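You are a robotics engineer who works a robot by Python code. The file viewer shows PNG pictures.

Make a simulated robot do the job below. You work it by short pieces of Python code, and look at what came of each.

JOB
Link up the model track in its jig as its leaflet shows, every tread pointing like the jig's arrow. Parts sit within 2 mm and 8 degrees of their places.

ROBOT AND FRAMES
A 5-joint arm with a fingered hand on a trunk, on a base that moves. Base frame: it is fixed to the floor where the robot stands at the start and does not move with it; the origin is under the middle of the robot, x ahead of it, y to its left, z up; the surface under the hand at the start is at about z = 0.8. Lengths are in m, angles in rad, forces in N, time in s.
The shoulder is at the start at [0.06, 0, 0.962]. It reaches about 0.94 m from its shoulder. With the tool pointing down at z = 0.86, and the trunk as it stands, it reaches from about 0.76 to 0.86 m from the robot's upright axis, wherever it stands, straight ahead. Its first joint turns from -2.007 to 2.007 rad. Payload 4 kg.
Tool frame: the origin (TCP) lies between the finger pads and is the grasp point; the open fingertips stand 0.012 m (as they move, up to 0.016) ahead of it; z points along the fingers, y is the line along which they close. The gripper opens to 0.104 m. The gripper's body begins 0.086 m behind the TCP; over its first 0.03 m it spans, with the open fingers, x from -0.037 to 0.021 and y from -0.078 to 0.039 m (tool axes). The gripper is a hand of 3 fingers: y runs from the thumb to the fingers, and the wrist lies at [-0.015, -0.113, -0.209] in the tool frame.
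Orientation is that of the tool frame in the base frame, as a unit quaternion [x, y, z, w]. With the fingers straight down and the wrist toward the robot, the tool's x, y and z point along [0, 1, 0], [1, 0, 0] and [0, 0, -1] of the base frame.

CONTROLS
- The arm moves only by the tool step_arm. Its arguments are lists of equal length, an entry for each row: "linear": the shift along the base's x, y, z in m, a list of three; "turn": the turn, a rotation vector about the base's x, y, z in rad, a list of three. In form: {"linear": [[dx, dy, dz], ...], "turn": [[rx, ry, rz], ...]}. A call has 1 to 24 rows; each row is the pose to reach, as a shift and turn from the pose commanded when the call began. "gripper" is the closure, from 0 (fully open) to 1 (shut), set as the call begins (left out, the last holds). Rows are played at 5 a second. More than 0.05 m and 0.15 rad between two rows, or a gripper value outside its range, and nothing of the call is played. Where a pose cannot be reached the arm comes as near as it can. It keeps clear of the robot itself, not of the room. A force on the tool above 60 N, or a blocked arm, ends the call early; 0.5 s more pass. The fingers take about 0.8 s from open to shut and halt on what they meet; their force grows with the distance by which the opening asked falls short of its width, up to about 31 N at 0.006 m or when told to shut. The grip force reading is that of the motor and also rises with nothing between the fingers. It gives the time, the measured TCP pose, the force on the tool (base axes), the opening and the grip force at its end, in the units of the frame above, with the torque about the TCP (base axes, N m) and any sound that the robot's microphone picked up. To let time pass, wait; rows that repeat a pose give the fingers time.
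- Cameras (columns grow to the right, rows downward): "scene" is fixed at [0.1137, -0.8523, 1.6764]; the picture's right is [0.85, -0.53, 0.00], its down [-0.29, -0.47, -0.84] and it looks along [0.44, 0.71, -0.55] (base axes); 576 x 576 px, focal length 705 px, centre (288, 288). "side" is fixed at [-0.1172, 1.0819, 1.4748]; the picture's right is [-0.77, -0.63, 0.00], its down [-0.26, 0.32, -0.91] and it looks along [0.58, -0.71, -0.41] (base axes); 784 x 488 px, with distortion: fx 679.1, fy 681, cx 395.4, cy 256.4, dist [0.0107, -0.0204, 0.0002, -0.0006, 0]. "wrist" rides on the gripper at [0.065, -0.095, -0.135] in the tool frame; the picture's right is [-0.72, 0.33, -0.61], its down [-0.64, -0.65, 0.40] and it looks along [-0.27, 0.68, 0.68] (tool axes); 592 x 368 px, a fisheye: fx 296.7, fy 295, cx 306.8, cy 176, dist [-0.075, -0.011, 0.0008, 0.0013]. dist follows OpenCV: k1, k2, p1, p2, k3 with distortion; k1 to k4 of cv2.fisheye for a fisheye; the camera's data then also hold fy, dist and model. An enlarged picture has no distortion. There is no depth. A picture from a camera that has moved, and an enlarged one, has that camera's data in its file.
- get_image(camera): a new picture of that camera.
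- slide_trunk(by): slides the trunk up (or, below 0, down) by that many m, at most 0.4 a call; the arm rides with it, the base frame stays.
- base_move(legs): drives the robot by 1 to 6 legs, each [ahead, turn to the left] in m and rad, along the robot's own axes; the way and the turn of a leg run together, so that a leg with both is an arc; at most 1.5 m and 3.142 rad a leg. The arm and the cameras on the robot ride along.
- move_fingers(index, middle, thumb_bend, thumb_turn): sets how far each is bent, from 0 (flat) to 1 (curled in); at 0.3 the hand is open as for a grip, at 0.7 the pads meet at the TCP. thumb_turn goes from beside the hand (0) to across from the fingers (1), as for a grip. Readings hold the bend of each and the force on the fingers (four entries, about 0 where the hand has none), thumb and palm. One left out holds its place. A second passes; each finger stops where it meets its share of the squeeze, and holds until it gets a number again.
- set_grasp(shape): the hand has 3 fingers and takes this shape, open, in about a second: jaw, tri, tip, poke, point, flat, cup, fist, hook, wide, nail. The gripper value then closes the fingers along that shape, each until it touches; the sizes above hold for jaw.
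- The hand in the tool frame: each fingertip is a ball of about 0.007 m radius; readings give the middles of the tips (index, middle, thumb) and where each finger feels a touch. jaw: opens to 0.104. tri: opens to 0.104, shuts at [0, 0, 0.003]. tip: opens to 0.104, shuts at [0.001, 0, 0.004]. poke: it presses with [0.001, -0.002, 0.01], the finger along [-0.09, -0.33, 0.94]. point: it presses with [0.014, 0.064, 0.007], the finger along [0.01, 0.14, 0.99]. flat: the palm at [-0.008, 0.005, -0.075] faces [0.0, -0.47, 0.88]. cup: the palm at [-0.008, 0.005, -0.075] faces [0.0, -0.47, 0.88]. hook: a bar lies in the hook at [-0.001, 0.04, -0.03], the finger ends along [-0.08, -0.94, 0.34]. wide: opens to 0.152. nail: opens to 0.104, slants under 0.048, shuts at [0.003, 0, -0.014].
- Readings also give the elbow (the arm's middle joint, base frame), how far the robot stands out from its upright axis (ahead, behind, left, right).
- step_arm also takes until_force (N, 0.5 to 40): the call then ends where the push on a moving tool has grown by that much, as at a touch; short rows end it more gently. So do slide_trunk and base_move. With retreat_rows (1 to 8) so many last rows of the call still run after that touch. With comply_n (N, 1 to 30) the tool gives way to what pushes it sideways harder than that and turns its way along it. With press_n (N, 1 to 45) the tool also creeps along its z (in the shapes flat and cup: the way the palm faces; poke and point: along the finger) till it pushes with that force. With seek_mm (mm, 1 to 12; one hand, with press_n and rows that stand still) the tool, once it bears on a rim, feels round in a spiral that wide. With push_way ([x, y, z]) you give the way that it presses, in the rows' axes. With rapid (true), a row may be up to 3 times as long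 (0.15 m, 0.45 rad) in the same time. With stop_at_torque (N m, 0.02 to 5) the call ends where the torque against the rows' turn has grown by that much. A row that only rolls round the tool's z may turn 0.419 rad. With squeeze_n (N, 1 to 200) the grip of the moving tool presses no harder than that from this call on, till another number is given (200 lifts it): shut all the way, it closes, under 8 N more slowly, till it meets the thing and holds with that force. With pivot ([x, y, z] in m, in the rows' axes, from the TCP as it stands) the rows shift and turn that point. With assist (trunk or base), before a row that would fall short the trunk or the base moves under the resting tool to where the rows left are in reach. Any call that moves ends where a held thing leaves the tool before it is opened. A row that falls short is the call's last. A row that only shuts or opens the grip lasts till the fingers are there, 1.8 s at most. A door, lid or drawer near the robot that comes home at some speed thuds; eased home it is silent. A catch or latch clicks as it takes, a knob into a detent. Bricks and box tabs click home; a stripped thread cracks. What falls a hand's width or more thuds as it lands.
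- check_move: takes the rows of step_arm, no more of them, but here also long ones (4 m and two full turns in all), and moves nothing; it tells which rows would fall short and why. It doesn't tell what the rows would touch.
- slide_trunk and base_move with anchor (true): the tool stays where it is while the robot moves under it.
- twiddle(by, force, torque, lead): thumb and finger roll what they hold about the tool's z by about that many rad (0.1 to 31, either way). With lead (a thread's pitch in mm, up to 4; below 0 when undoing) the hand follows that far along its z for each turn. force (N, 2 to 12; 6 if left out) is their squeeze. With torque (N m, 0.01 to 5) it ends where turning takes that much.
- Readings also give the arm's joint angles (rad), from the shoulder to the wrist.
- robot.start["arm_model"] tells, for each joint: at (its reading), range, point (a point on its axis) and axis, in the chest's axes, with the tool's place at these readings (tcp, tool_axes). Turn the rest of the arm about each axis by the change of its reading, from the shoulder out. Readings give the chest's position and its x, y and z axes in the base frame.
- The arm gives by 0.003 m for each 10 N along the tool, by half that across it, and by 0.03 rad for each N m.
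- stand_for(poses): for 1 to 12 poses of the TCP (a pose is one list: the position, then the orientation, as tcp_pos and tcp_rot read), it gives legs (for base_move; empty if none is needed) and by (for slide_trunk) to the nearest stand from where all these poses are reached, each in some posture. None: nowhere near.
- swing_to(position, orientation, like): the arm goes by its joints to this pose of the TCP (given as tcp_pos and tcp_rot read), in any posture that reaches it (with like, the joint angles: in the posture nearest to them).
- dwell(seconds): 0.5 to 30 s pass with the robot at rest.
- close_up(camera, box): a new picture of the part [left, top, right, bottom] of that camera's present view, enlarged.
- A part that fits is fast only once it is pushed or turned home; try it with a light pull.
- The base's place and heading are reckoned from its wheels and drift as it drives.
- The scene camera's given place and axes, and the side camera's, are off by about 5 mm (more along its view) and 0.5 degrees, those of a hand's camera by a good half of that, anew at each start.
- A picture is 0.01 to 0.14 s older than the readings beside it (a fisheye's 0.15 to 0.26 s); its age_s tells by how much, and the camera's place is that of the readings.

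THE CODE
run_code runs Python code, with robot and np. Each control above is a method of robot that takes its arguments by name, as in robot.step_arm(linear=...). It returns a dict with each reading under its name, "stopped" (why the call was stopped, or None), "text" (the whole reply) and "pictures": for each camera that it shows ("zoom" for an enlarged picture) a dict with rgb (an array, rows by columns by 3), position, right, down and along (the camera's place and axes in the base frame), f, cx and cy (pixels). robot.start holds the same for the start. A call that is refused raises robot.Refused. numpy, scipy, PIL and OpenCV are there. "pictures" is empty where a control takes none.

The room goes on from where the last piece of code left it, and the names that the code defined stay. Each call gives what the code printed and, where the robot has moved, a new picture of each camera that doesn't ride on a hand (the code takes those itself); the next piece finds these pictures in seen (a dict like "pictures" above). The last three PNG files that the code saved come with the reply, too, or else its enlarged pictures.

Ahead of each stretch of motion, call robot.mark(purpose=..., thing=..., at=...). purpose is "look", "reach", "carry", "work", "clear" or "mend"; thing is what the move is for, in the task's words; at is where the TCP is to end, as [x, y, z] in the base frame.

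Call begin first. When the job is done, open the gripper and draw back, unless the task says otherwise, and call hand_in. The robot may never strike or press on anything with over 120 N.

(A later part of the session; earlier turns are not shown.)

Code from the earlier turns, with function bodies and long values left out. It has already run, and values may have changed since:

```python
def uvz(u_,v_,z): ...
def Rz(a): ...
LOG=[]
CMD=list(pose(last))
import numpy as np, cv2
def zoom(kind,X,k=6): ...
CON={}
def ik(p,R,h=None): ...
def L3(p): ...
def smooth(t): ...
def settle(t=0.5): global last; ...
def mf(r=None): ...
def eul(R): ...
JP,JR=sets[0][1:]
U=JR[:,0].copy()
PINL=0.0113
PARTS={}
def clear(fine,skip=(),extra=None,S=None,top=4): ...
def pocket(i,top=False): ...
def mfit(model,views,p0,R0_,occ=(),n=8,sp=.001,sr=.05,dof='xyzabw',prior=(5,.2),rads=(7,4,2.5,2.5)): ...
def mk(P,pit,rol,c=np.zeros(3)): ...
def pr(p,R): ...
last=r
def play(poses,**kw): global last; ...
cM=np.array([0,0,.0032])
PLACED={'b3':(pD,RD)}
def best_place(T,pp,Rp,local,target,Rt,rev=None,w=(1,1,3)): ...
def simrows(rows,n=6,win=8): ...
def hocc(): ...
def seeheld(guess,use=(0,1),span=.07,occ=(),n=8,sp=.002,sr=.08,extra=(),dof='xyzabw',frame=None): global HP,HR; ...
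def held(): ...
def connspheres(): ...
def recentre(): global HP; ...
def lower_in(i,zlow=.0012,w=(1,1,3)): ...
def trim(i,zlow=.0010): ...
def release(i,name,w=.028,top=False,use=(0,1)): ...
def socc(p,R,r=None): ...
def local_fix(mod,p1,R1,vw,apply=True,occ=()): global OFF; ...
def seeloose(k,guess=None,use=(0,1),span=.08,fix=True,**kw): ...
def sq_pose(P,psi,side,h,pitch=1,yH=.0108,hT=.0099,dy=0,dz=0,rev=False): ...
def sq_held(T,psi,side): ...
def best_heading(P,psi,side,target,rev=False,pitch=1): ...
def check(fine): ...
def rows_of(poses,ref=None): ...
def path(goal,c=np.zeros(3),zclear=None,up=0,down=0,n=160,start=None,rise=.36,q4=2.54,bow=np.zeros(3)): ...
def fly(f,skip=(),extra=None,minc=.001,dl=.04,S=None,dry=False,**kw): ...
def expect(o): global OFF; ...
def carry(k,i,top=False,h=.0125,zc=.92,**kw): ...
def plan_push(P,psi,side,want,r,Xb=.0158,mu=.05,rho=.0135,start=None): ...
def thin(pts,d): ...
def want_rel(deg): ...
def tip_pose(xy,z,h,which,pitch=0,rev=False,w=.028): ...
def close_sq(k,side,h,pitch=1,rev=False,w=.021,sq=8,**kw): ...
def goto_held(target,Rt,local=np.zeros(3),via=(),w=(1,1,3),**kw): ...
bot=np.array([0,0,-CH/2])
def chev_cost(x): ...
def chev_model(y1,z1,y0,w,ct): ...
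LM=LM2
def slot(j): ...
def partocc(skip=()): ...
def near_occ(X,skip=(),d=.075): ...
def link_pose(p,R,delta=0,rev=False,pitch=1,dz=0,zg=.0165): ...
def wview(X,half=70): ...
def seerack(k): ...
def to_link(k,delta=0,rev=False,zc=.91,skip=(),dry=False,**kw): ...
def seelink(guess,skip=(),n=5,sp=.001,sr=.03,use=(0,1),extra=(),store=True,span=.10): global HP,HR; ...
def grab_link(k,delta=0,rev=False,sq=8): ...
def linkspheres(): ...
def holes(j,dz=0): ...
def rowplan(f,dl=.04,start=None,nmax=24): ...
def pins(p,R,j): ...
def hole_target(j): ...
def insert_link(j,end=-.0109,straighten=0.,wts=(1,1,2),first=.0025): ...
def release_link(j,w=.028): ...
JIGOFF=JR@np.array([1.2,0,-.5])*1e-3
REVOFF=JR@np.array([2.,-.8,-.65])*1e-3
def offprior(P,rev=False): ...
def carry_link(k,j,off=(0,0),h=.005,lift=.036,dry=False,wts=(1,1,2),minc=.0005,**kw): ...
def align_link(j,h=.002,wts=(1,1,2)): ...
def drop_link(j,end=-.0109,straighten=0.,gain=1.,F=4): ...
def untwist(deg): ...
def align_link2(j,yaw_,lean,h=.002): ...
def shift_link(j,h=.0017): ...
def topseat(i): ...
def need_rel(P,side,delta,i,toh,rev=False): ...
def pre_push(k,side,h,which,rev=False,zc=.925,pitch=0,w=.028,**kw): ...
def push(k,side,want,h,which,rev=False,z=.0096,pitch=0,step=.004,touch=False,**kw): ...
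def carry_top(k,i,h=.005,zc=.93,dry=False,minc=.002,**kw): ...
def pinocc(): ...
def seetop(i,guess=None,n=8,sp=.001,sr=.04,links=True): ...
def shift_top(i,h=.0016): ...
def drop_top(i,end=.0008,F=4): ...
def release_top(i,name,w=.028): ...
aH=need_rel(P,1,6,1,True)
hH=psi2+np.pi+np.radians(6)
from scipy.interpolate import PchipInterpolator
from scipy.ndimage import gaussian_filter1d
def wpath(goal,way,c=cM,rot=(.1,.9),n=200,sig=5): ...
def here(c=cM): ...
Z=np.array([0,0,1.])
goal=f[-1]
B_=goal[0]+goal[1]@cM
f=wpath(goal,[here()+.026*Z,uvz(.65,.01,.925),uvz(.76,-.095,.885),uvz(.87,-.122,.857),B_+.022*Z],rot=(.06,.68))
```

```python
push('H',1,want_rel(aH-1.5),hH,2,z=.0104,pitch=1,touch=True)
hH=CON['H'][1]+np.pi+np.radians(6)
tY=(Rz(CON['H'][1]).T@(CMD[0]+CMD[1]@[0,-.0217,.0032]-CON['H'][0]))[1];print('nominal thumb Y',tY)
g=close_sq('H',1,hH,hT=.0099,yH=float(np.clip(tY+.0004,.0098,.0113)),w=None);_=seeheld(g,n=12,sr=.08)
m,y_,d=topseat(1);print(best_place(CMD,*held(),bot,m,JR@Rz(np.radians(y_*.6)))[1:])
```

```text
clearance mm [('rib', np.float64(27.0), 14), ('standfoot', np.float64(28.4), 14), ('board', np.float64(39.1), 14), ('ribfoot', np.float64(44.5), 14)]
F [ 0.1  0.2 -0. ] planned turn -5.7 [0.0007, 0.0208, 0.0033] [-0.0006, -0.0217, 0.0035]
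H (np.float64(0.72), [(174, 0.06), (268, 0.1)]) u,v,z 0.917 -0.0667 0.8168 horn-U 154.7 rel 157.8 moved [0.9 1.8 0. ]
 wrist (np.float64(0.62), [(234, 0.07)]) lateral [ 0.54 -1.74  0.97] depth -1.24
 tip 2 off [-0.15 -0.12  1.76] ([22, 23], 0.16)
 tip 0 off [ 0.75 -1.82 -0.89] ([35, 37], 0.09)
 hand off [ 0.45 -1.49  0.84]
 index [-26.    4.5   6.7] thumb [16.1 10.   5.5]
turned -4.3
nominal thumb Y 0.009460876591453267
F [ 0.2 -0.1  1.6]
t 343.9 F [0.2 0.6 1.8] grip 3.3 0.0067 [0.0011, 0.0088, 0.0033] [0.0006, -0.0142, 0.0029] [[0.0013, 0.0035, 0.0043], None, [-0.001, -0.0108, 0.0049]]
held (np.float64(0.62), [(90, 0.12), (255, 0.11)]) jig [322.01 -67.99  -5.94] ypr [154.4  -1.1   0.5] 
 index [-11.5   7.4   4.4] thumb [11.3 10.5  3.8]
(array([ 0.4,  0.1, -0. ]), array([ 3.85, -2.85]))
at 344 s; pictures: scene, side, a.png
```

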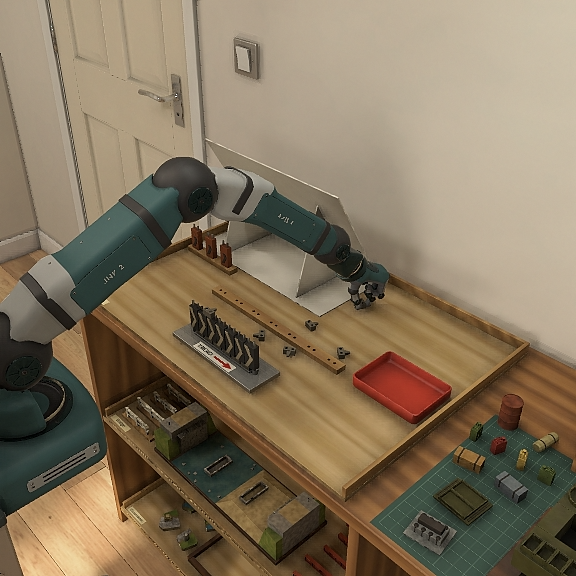

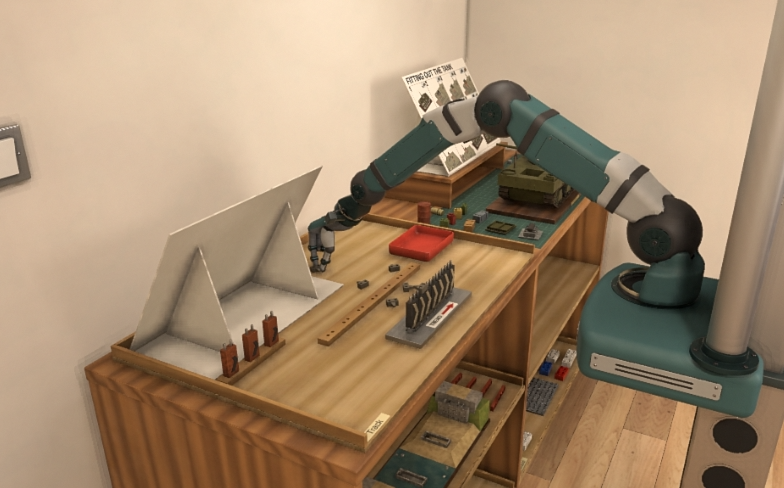

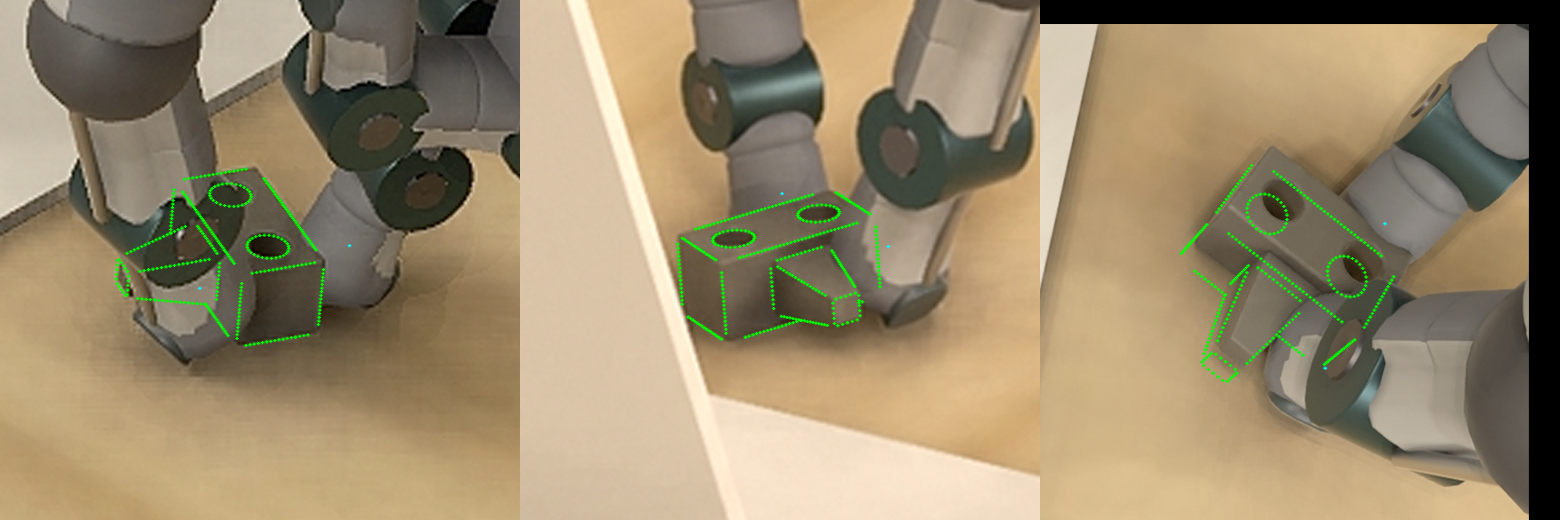

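```python
print(last['finger forces'],last['bend'],[ (r['grasp_force'],r['finger forces']) for r in LOG[-2:]])
recentre();PARTS.pop('H');CON.pop('H')
def top_goal(i,h=.005):
    m,y_,d=topseat(i);G,e,x=best_place(CMD,*held(),bot,m+[0,0,PINL+h],JR@Rz(np.radians(y_*.6)));print('rest error',e,x);expect(REVOFF if abs(x[1])>1.5 else JIGOFF);return G
G=top_goal(1);B_=G[0]+G[1]@HP;A_=here(HP)
f=wpath(G,[A_+.018*Z-.003*U,uvz(.86,-.085,.852),uvz(.76,-.07,.885),uvz(.655,.02,.93),B_+.018*Z+.003*U],c=HP,rot=(.33,.95))
fly(f,extra=connspheres(),dry=True);c_=clear(simrows(rowplan(f)[0]),skip=['K','s1','s2'],extra=connspheres(),top=6)
```

```text
[4.9, 0.1, 0.1, 0.0, 7.0, 0.0] [0.67, 0.99, 0.65, 1.0] [(0.0, [0.0, 0.0, 0.0, 0.1, 1.9, 0.0]), (5.6, [7.5, 0.0, 0.0, 0.0, 9.7, 0.1])]
rest error [ 0.4  0.1 -0. ] [ 3.85 -2.85]
reach 0.597 q4max 1.89 q2min 0.48 roll -2.85 0.29 jump 0.15
clearance mm [('s1pins', np.float64(4.7), 146), ('s2pins', np.float64(4.8), 146), ('K', np.float64(6.2), 146), ('Khorn', np.float64(14.5), 146), ('s1', np.float64(16.0), 146)]
23 rows rapid every row is in reach
clearance mm [('s3pins', np.float64(21.0), 146), ('standfoot', np.float64(21.9), 0), ('s3', np.float64(23.8), 146), ('rib', np.float64(30.3), 0), ('s4pins', np.float64(42.0), 128), ('board', np.float64(42.5), 6)]
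at 344 s; pictures: scene, side
```

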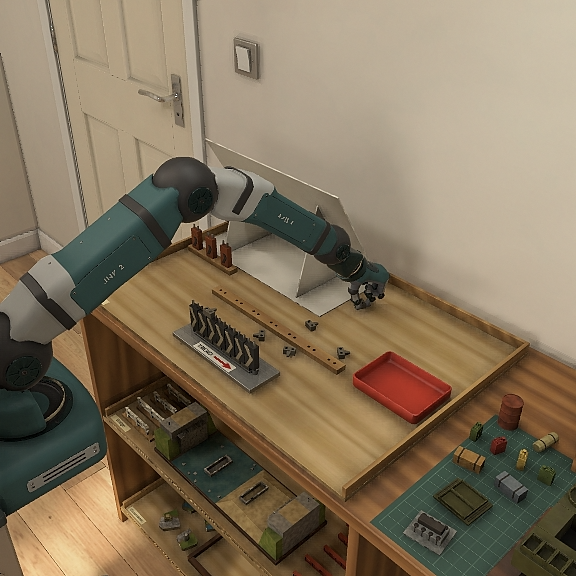

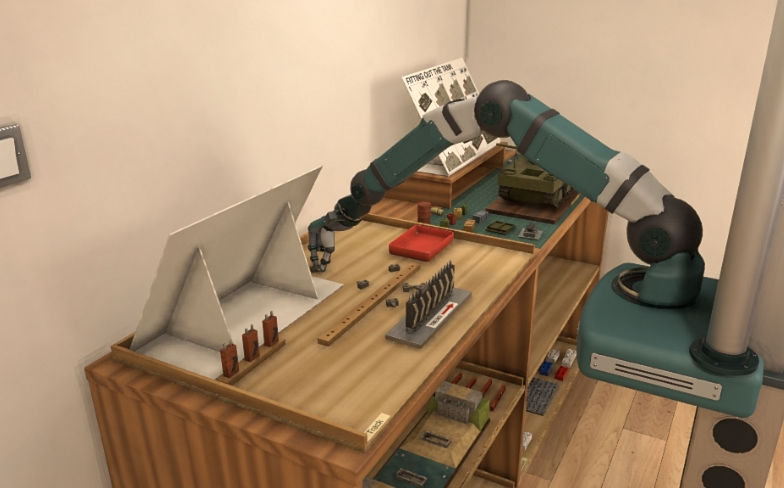

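```python
robot.mark(purpose='carry',thing='connector',at=L3(G[0]));fly(f,extra=connspheres());print(last['finger forces'],last['fingertips'])
e=seetop(1,n=12,sp=.002,sr=.08)
```

```text
reach 0.597 q4max 1.89 q2min 0.48 roll -2.85 0.29 jump 0.15
clearance mm [('s1pins', np.float64(4.7), 146), ('s2pins', np.float64(4.8), 146), ('K', np.float64(6.2), 146), ('Khorn', np.float64(14.5), 146), ('s1', np.float64(16.0), 146)]
23 rows rapid every row is in reach
t 349.6 F [ 0.  -0.2  0. ] err [-1.8  1.7 -1.8]
[5.0, 0.0, 0.0, 0.0, 5.1, 0.1] [[0.0012, 0.0092, 0.0048], [-0.0076, -0.0032, -0.055], [0.0006, -0.0142, 0.0029]]
held (np.float64(0.65), [(215, 0.05), (105, 0.13)]) jig [-3.45 70.09 83.91] ypr [ 1.1  0.5 -0.4] 
 index [-8.3  6.4  4.4] thumb [15.   9.3  5.4]
  s1 0.62 [ 0.06 -0.66  0.28] [0.3 0.1 0.5]
  s2 0.58 [ 0.22 -0.42  0.1 ] [ 1.9 -0.   0. ]
bottom off [-3.56  1.05 15.  ] pin line yaw -0.9 pin gap 12.32 [0.0006, -0.0142, 0.0029]
at 350 s; pictures: scene, side, a.png
```

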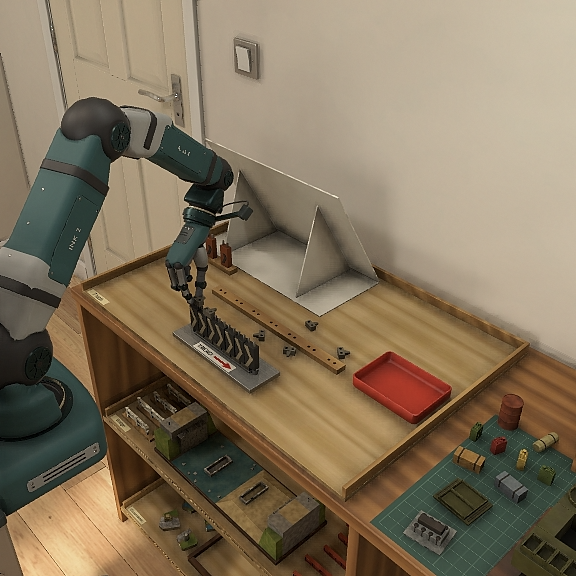

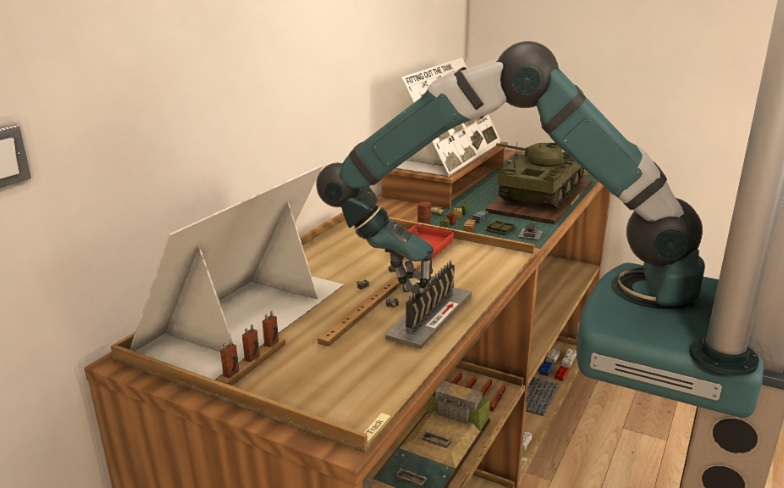

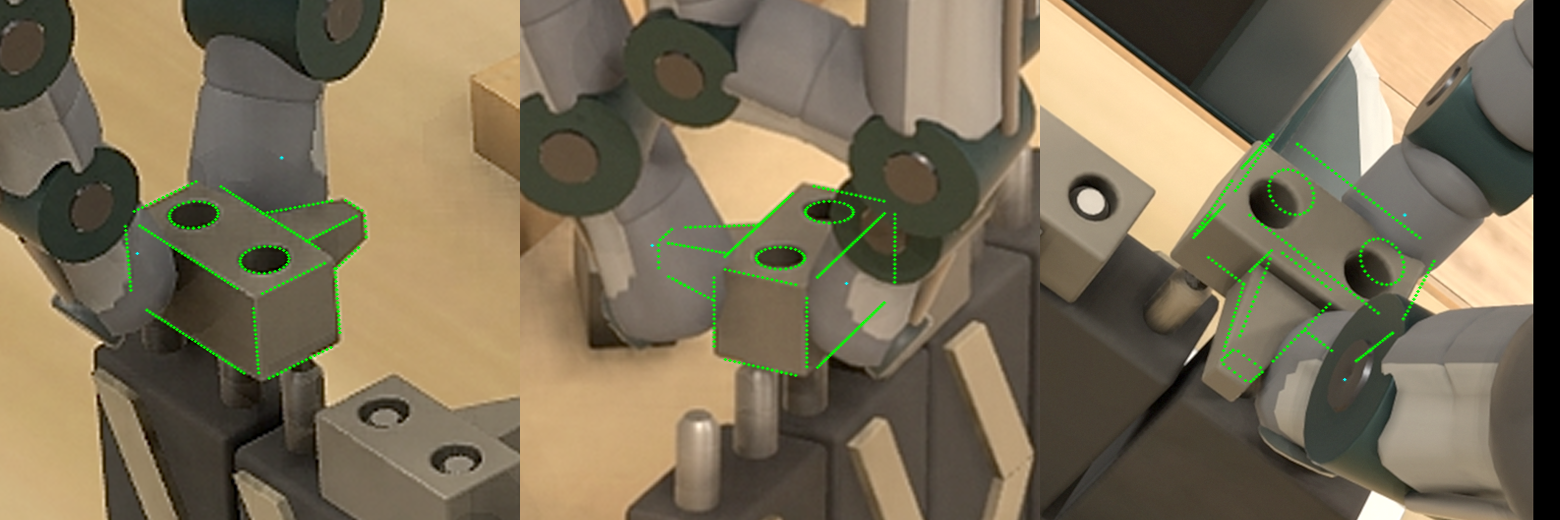

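```python
e=shift_top(1,h=.0018)
if np.linalg.norm(e[:2])<1.0: e=drop_top(1)
```

```text
held (np.float64(0.67), [(215, 0.07), (109, 0.13)]) jig [ 0.06 69.78 82.8 ] ypr [ 0.9  0.5 -0.3] 
 index [-8.3  5.7  3.6] thumb [15.   8.7  4.7]
bottom off [-0.05  0.75 13.89] pin line yaw -0.9 pin gap 12.32 [0.0006, -0.0142, 0.0029]
t 352.6 F [ 0.  -0.1 -0.1] 4.0 [0.0008, 0.0085, 0.004] [0.0011, -0.0142, 0.0038]
held (np.float64(0.67), [(205, 0.06), (95, 0.17)]) jig [ 0.89 67.93 70.09] ypr [-0.8  0.8 -0.5] 
 index [-8.6  7.1  3.9] thumb [13.9  9.6  3.6]
  s1 0.63 [ 0.69 -0.77  0.51] [0.5 0.6 0.3]
  s2 0.63 [ 0.82 -0.84  0.38] [1.1 0.  0.2]
bottom off [-0.09 -0.87  0.91] pin line yaw -1.8 pin gap 12.81 [0.0011, -0.0142, 0.0038]
at 353 s; pictures: scene, side, a.png
```

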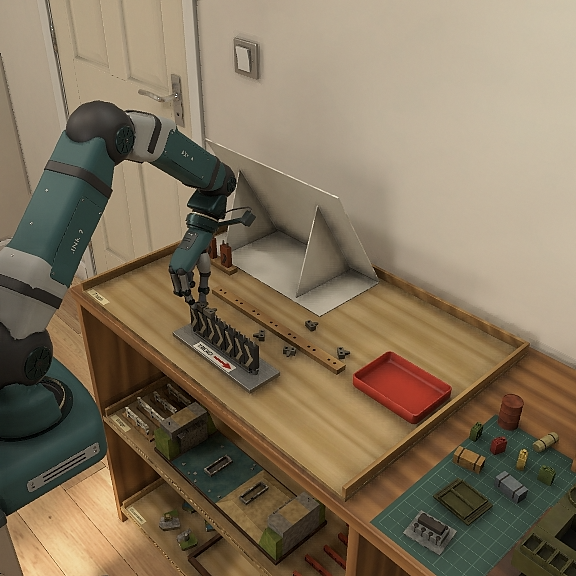

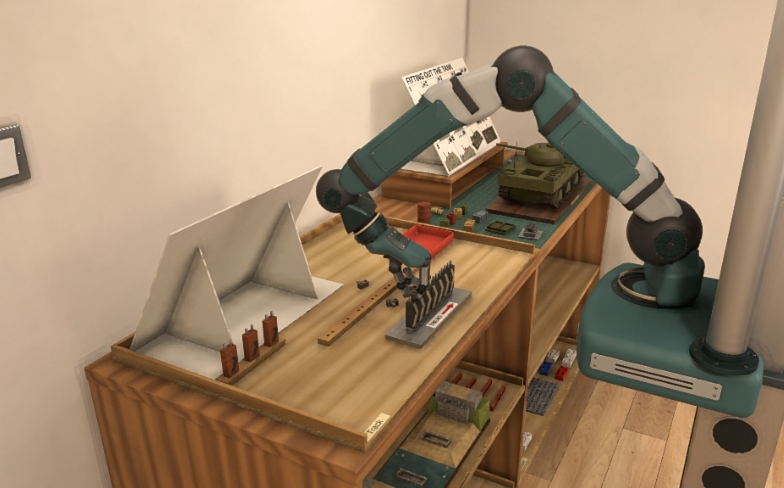

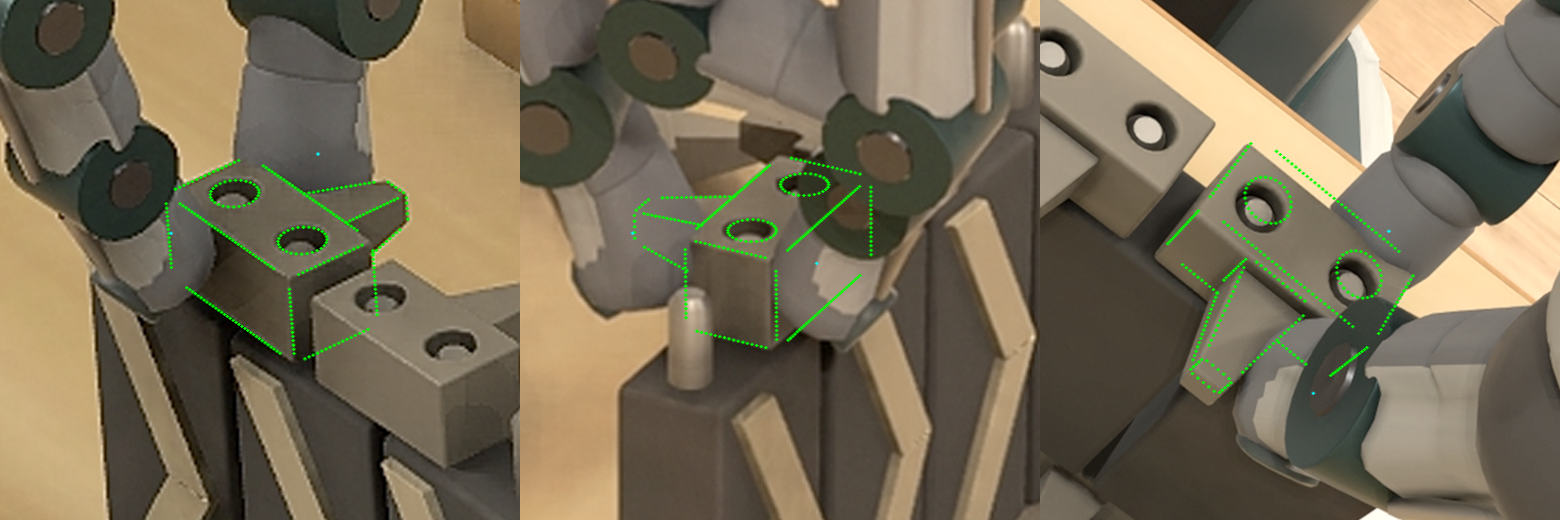

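```python
def centre_top(i,gain=1.):
    p,R=held();d=(pocket(i,True)+JR@[.0003,-.0001,0]-p)*[gain,gain,0];g=(CMD[0]+d-[0,0,.0003],CMD[1]);robot.mark(purpose='work',thing='connector',at=L3(g[0]))
    play([g]);settle();print('F',mf().round(1));e=seetop(i,n=6,sp=.0007);p,R=held();o=(p-pocket(i,True))@JR*1000;print('off nominal',o.round(2));return o
o=centre_top(1)
if np.linalg.norm(o[:2]-[.3,-.1])<.9: release_top(1,'H')
```

```text
F [0.3 0.2 0.8]
held (np.float64(0.61), [(180, 0.08), (72, 0.19)]) jig [ 0.48 68.89 69.43] ypr [ 0.1  0.2 -0.4] 
 index [-8.7  8.   4.3] thumb [13.9  9.3  4. ]
  s1 0.63 [ 0.45 -0.52  0.32] [ 0.1  0.1 -0.1]
  s2 0.63 [ 0.76 -0.76  0.25] [1.2 0.  0.1]
bottom off [-0.1  -0.22  0.37] pin line yaw 0.6 pin gap 13.19 [0.0019, -0.0141, 0.0037]
off nominal [ 0.48 -0.81  0.68]
F [-0.2 -0.7  0.2]
held (np.float64(0.69), [(231, 0.08), (186, 0.13)]) jig [ 0.69 68.43 69.31] ypr [-1.2 -0.3  0.2] 
 index [-22.8   7.5   4.9] thumb [21.4 12.6  4.3]
  s1 0.62 [ 0.42 -0.87  0.29] [0.2 0.2 0.6]
  s2 0.63 [ 0.74 -0.74  0.05] [ 1.1 -0.   0.1]
bottom off [ 0.16 -0.24  0.42] pin line yaw 0.2 pin gap 12.39 [0.0005, -0.0222, 0.0027]
off nominal [ 0.69 -1.27  0.56]
at 356 s; pictures: scene, side, a.png
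```

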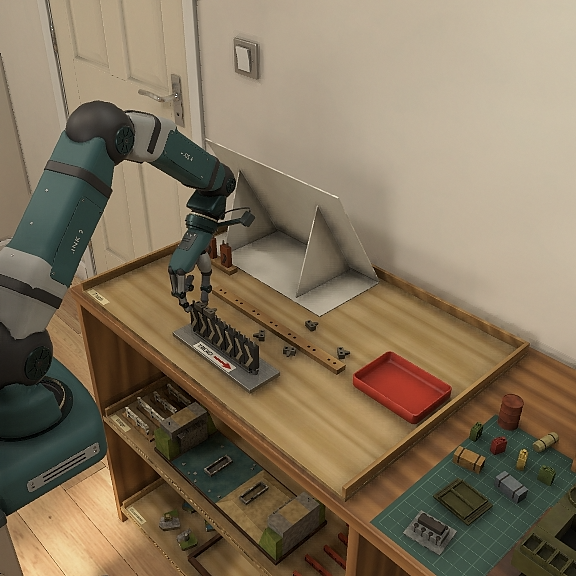

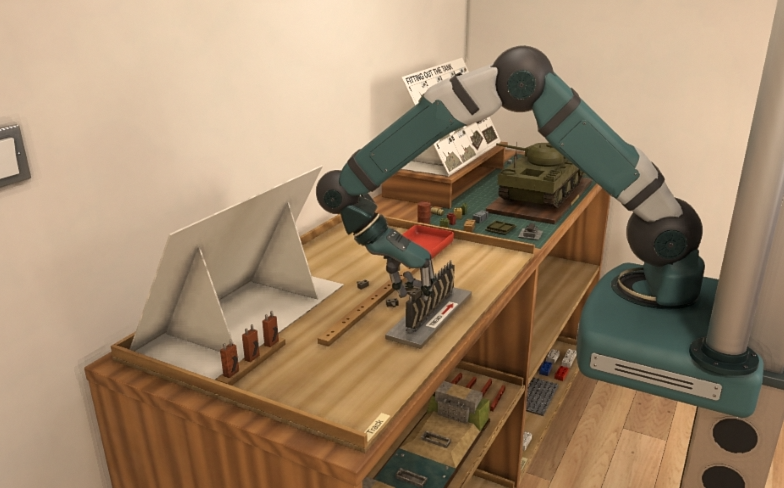

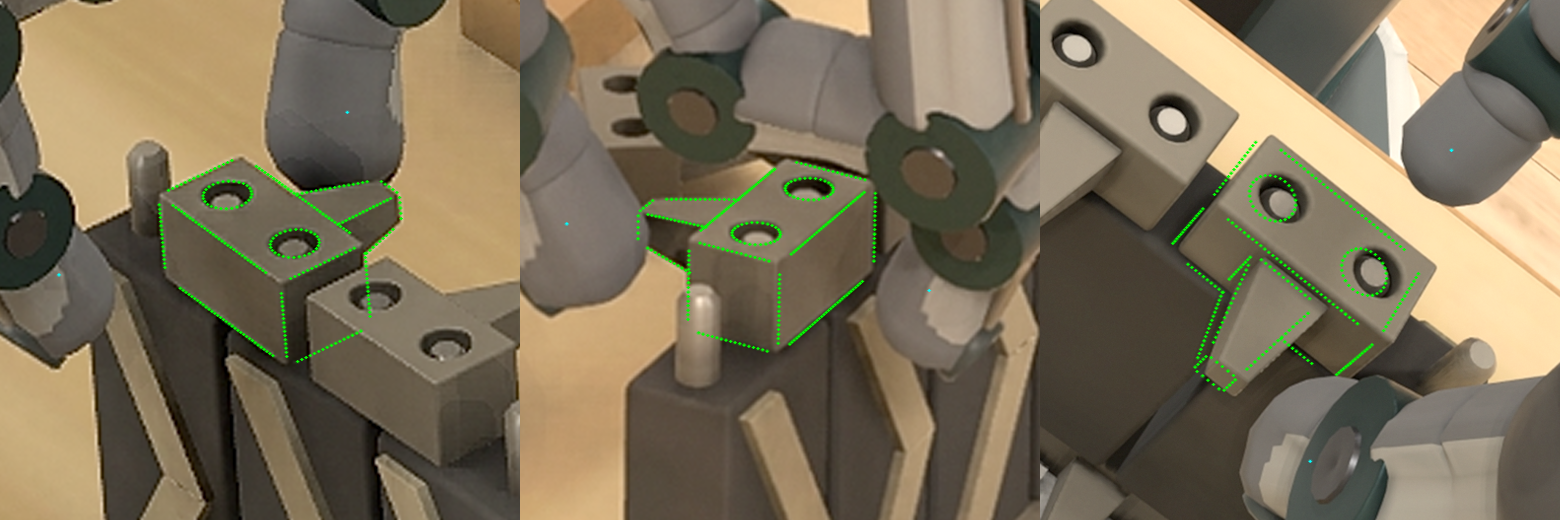

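```python
P,psi=CON['F'];m,y_,d=topseat(3);print(y_,d)
hF=psi-np.radians(4);T=sq_pose(P,psi,-1,hF);print(best_place(T,P,Rz(psi),bot,m,JR@Rz(np.radians(y_*.6)))[1:])
T0_=sq_pose(P,psi,-1,hF,dy=.0015,dz=.004,yH=.0105);expect(offprior(P));B_=T0_[0]+T0_[1]@cM
f=wpath(T0_,[here()+.027*Z,uvz(.65,.045,.925),uvz(.745,-.03,.885),B_+.025*Z],rot=(.09,.86))
robot.mark(purpose='reach',thing='connector',at=L3(T0_[0]))
fly(f,dry=True);c_=clear(simrows(rowplan(f)[0])[14:],skip=['F','H','s1'],top=6)
if c_>.012: fly(f);_=seeloose('F',n=4,sp=.001,sr=.05)
```

```text
-3.4492115696614256 0.012099707541533666
(array([-3.5, -0.2, -0.3]), array([2.46, 0.18]))
reach 0.555 q4max 1.973 q2min 0.45 roll -2.85 0.28 jump 0.12
clearance mm [('Hhorn', np.float64(3.5), 0), ('Fhorn', np.float64(4.2), 152), ('H', np.float64(6.9), 0), ('F', np.float64(9.2), 152), ('s1', np.float64(9.2), 0)]
24 rows rapid every row is in reach
clearance mm [('rack', np.float64(11.0), 138), ('s2pins', np.float64(17.5), 8), ('K', np.float64(18.1), 10), ('Khorn', np.float64(20.1), 16), ('s2', np.float64(27.8), 10), ('s3pins', np.float64(28.2), 12)]
at 356 s; pictures: scene, side
```

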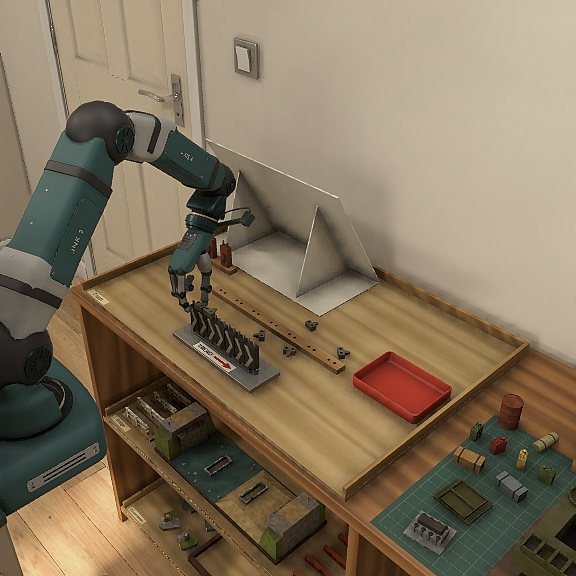

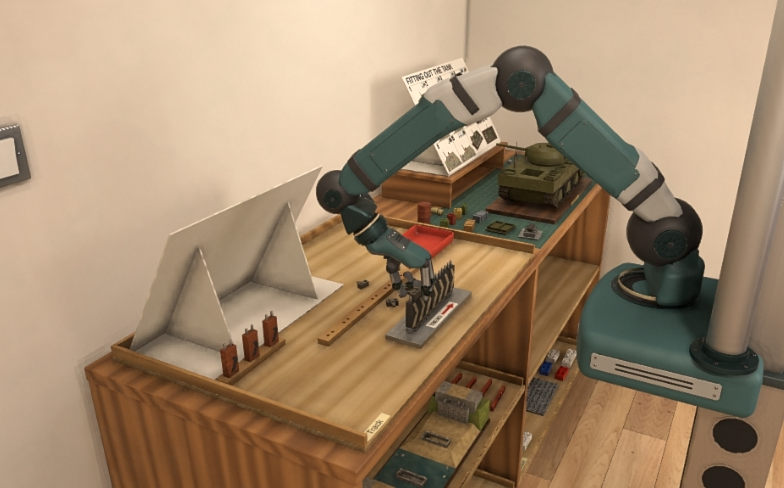

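```python
fly(f);_=seeloose('F',n=4,sp=.001,sr=.05)
for k in ('s1','s2','s3','s4','s5','s6','s7'):
    p0,R0_=PLACED[k];vs=[zoom('scene',p0),zoom('side',p0)]
    p1,R1,info=mfit(LM,vs,p0,R0_,occ=hocc()+near_occ(p0,[k]),n=3,sp=.0003,sr=.01,rads=(5,3,2.5));print(k,info,((p1-slot(int(k[1])))@JR*1000).round(2),eul(JR.T@R1))
    if info[0]>.5: PLACED[k]=(p1,R1);PARTS[k]=('link',p1,R1)
```

```text
reach 0.555 q4max 1.973 q2min 0.45 roll -2.85 0.28 jump 0.12
clearance mm [('Hhorn', np.float64(3.5), 0), ('Fhorn', np.float64(4.2), 152), ('H', np.float64(6.9), 0), ('F', np.float64(9.2), 152), ('s1', np.float64(9.2), 0)]
24 rows rapid every row is in reach
t 361.2 F [-0.  0. -0.] err [ 1.6  1.2 -2.1]
F (np.float64(0.82), [(262, 0.05), (287, 0.08)]) u,v,z 0.7786 -0.0462 0.8168 horn-U -13.6 rel -11.9 moved [-0.   0.1  0. ]
 wrist (np.float64(0.77), [(282, 0.05)]) lateral [1.05 1.23 0.11] depth -2.62
 tip 2 off [-1.53  1.01  0.57] ([21, 24], 0.06)
 tip 0 off [-1.47  1.78 -0.31] ([33, 35], 0.12)
 hand off [-0.08  1.55  0.9 ]
 index [ 21.4 -11.3   8.6] thumb [-22.9  -7.6   9.2]
s1 (np.float64(0.62), [(349, 0.05), (430, 0.11)]) [ 0.43 -0.85  0.21] [0.2 0.1 0.6]
s2 (np.float64(0.62), [(315, 0.04), (298, 0.11)]) [ 0.75 -0.72  0.12] [ 1.2  0.1 -0.1]
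s3 (np.float64(0.65), [(306, 0.04), (336, 0.07)]) [ 0.72 -0.61  0.1 ] [-1.2  0.1 -0.1]
s4 (np.float64(0.65), [(414, 0.05), (378, 0.13)]) [-0.25  0.32  0.22] [-0.4  0.  -0.6]
s5 (np.float64(0.63), [(406, 0.05), (403, 0.13)]) [ 0.02 -0.21  0.3 ] [-0.5  0.1 -0.1]
s6 (np.float64(0.66), [(413, 0.06), (350, 0.11)]) [ 0.37 -0.29  0.31] [-1.1  0.1 -0.1]
s7 (np.float64(0.64), [(507, 0.06), (399, 0.14)]) [0.33 0.17 0.3 ] [2.3 0.  0.1]
at 361 s; pictures: scene, side, a.png
```

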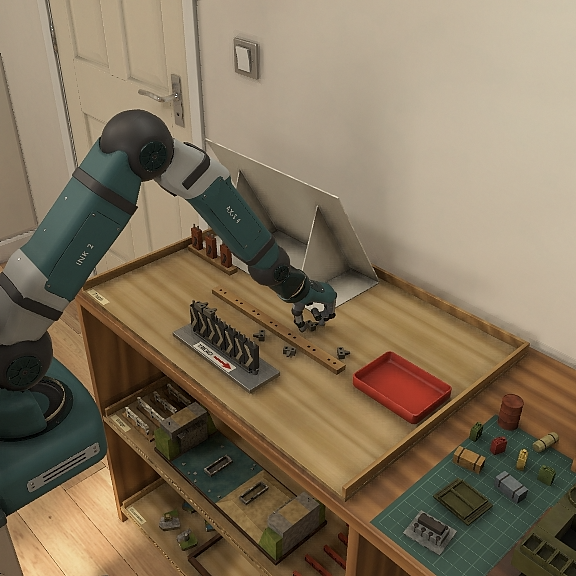

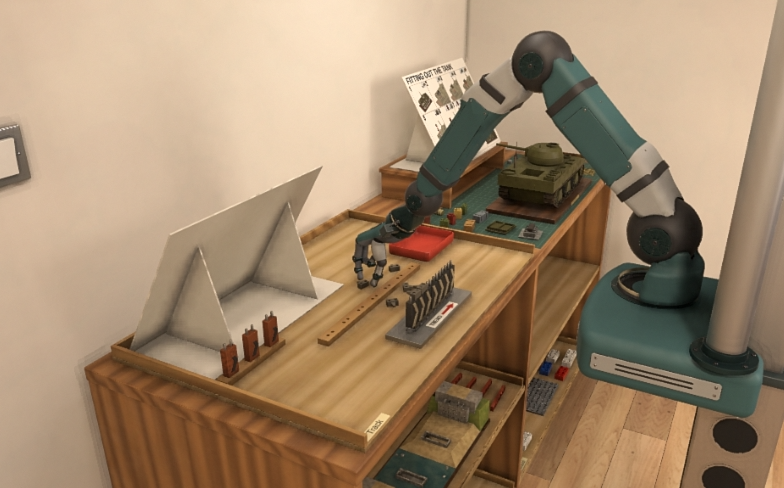

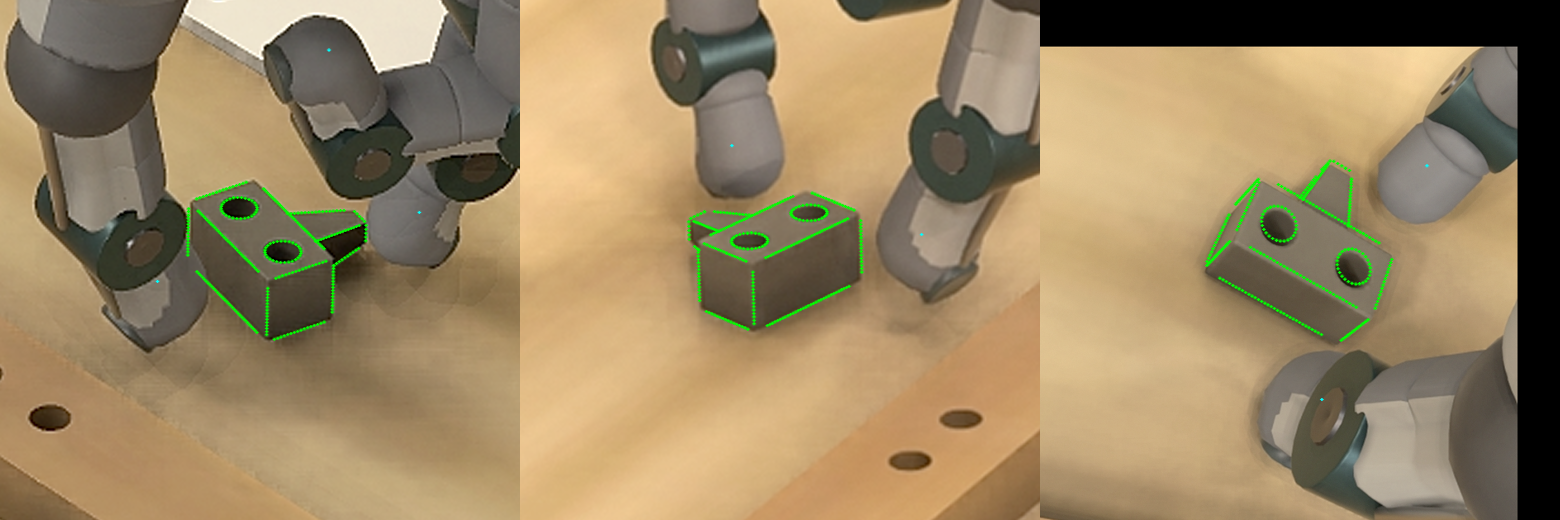

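```python
hF=CON['F'][1]-np.radians(4)
g=close_sq('F',-1,hF,hT=.0097,yH=.0103);_=seeheld(g,n=12,sr=.08);print(last['finger forces'])
assert min(last['finger forces'][0],last['finger forces'][4])>3
recentre();PARTS.pop('F');CON.pop('F');G=top_goal(3);B_=G[0]+G[1]@HP;A_=here(HP)
f=wpath(G,[A_+.03*Z,uvz(.72,-.025,.905),uvz(.63,.008,.928),B_+.016*Z+.002*U],c=HP,rot=(.1,.9))
robot.mark(purpose='carry',thing='connector',at=L3(G[0]));fly(f,extra=connspheres(),minc=.003)
e=seetop(3,n=12,sp=.002,sr=.08)
```

```text
F [-0.3  0.  -0.4]
stopped: stopped in row 1: the held thing left the tool; the commanded pose is now the measured one
t 363.4 F [-0.4 -0.2  1.1] grip 8.1 0.0122 [0.0007, 0.0116, 0.0029] [0.0017, -0.0112, 0.0022] [[0.001, 0.0061, 0.0029], None, [0.0011, -0.0062, 0.0027]]
held (np.float64(0.69), [(68, 0.13), (229, 0.06)]) jig [184.92 -48.53  -5.91] ypr [-15.4   0.2  -0.6] 
 index [ 13.8 -12.5   4.3] thumb [ -9.  -10.6   4.7]
[6.4, 0.0, 0.0, 0.0, 6.4, 0.0]
rest error [-5.3 -0.2 -0.4] [2.46 0.16]
reach 0.458 q4max 2.517 q2min -0.01 roll 0.16 0.27 jump 0.0
clearance mm [('s3pins', np.float64(4.2), 56), ('K', np.float64(4.9), 56), ('s4pins', np.float64(5.3), 56), ('Khorn', np.float64(14.0), 56), ('s3', np.float64(15.0), 56)]
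8 rows  every row is in reach
t 366.6 F [-0.  0. -0.] err [ 0.5  4.7 -1.6]
held (np.float64(0.69), [(62, 0.05), (277, 0.07)]) jig [ 0.24 16.38 86.68] ypr [-1.4  0.5 -4.8] 
 index [ 11.1 -13.2   2.4] thumb [-11.4 -12.    3. ]
  s3 0.65 [ 0.72 -0.57  0.15] [-1.2  0.2 -0.1]
  s4 0.63 [-0.18  0.41  0.18] [-0.4 -0.  -0.6]
bottom off [-0.09  1.85 17.82] pin line yaw -4.0 pin gap 11.58 [0.0017, -0.0112, 0.0022]
at 367 s; pictures: scene, side, a.png
```

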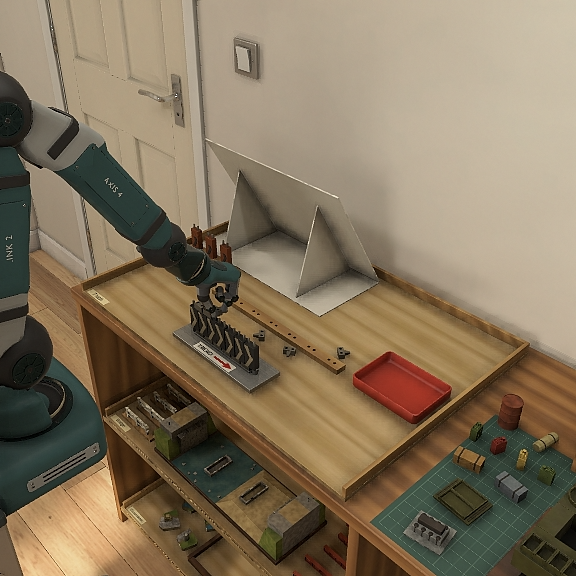

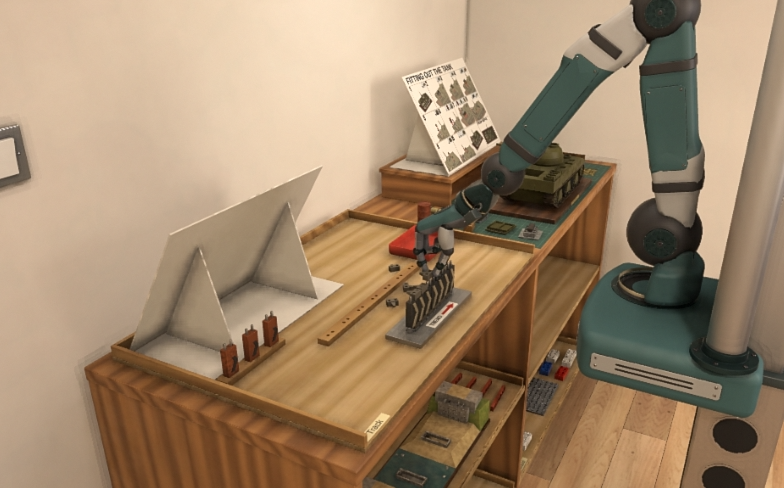

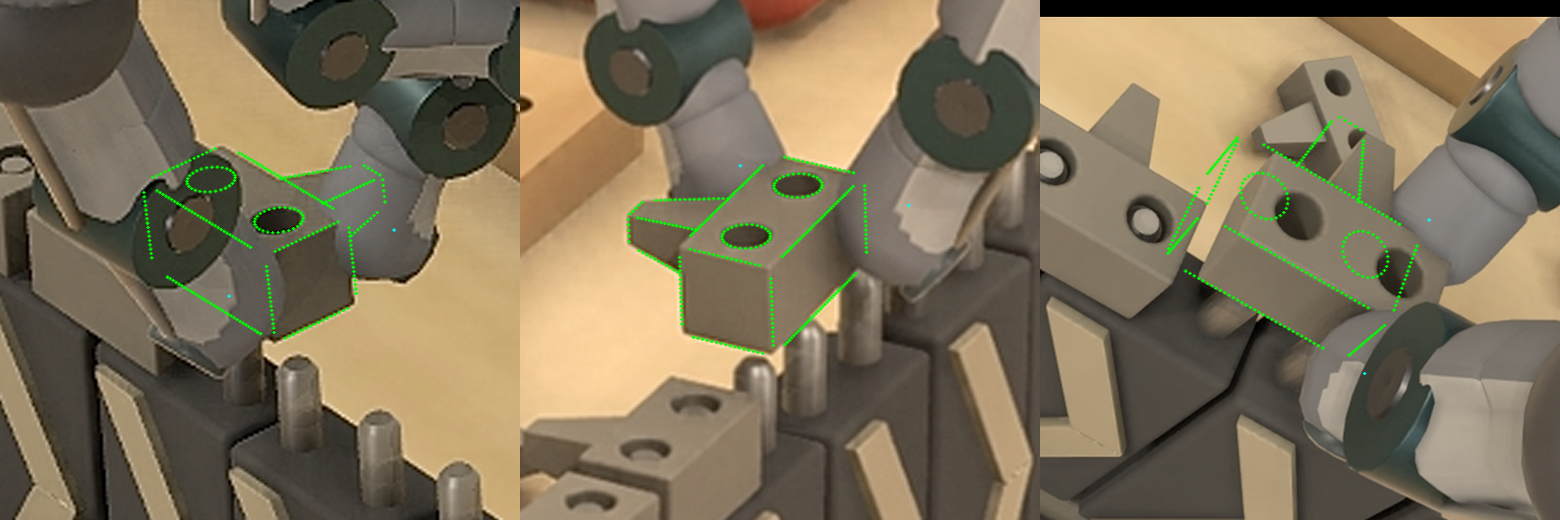

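```python
e=shift_top(3,h=.0018)
```

```text
held (np.float64(0.69), [(60, 0.1), (276, 0.07)]) jig [-0.56 15.76 82.53] ypr [-1.5  0.4 -4.8] 
 index [ 12.  -14.4   2.3] thumb [-10.5 -13.2   2.9]
bottom off [-0.88  1.22 13.67] pin line yaw -4.0 pin gap 11.58 [0.0017, -0.0112, 0.0022]
at 368 s; pictures: scene, side, a.png
```

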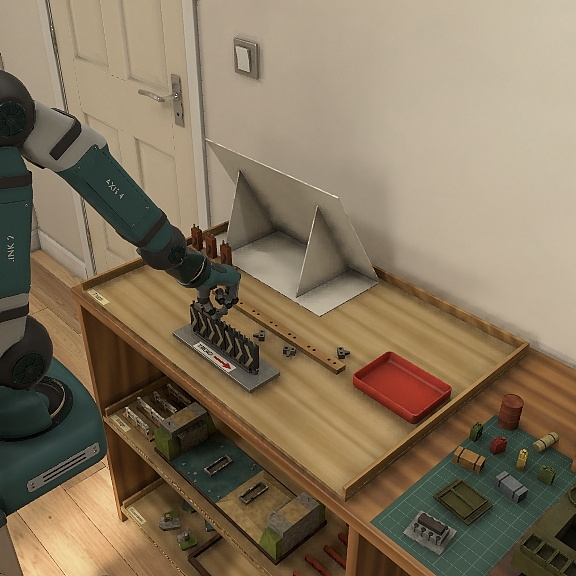

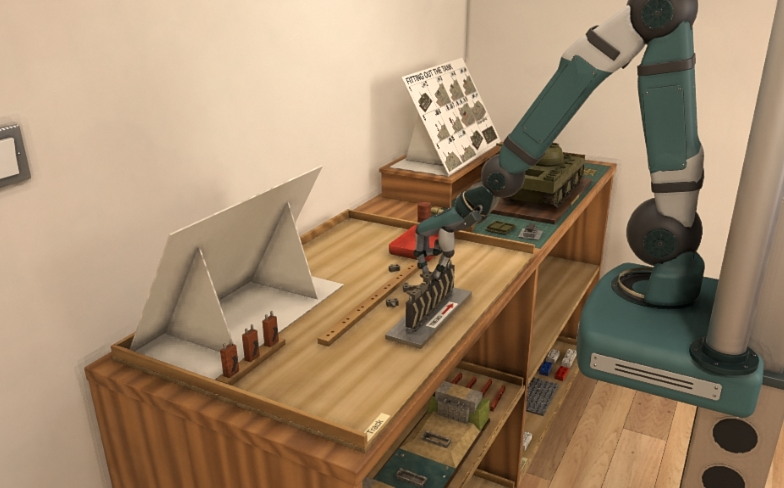

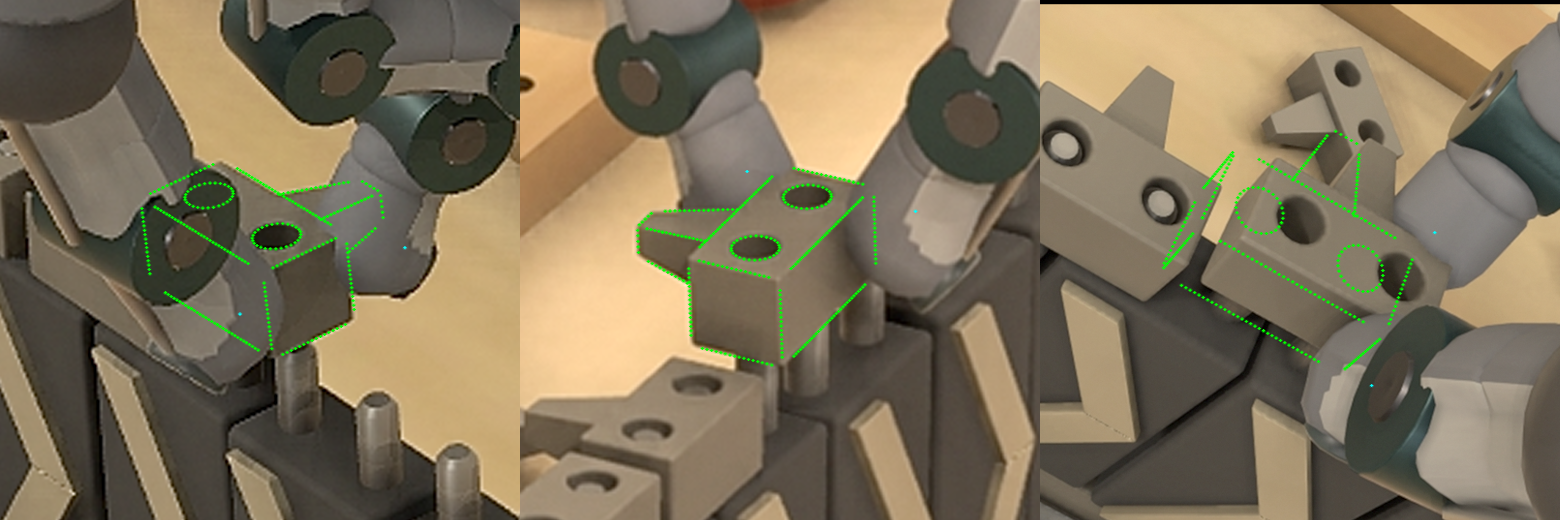

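```python
print(PINL);e=shift_top(3,h=.0012)
```

```text
0.0113
held (np.float64(0.68), [(55, 0.11), (276, 0.09)]) jig [ 0.87 14.45 80.97] ypr [-4.5 -1.3 -4.9] 
 index [ 12.3 -13.7   2.9] thumb [-10.1 -13.6   2.9]
bottom off [ 0.69 -0.1  12.11] pin line yaw -4.0 pin gap 11.58 [0.0017, -0.0111, 0.0034]
at 369 s; pictures: scene, side, a.png
```

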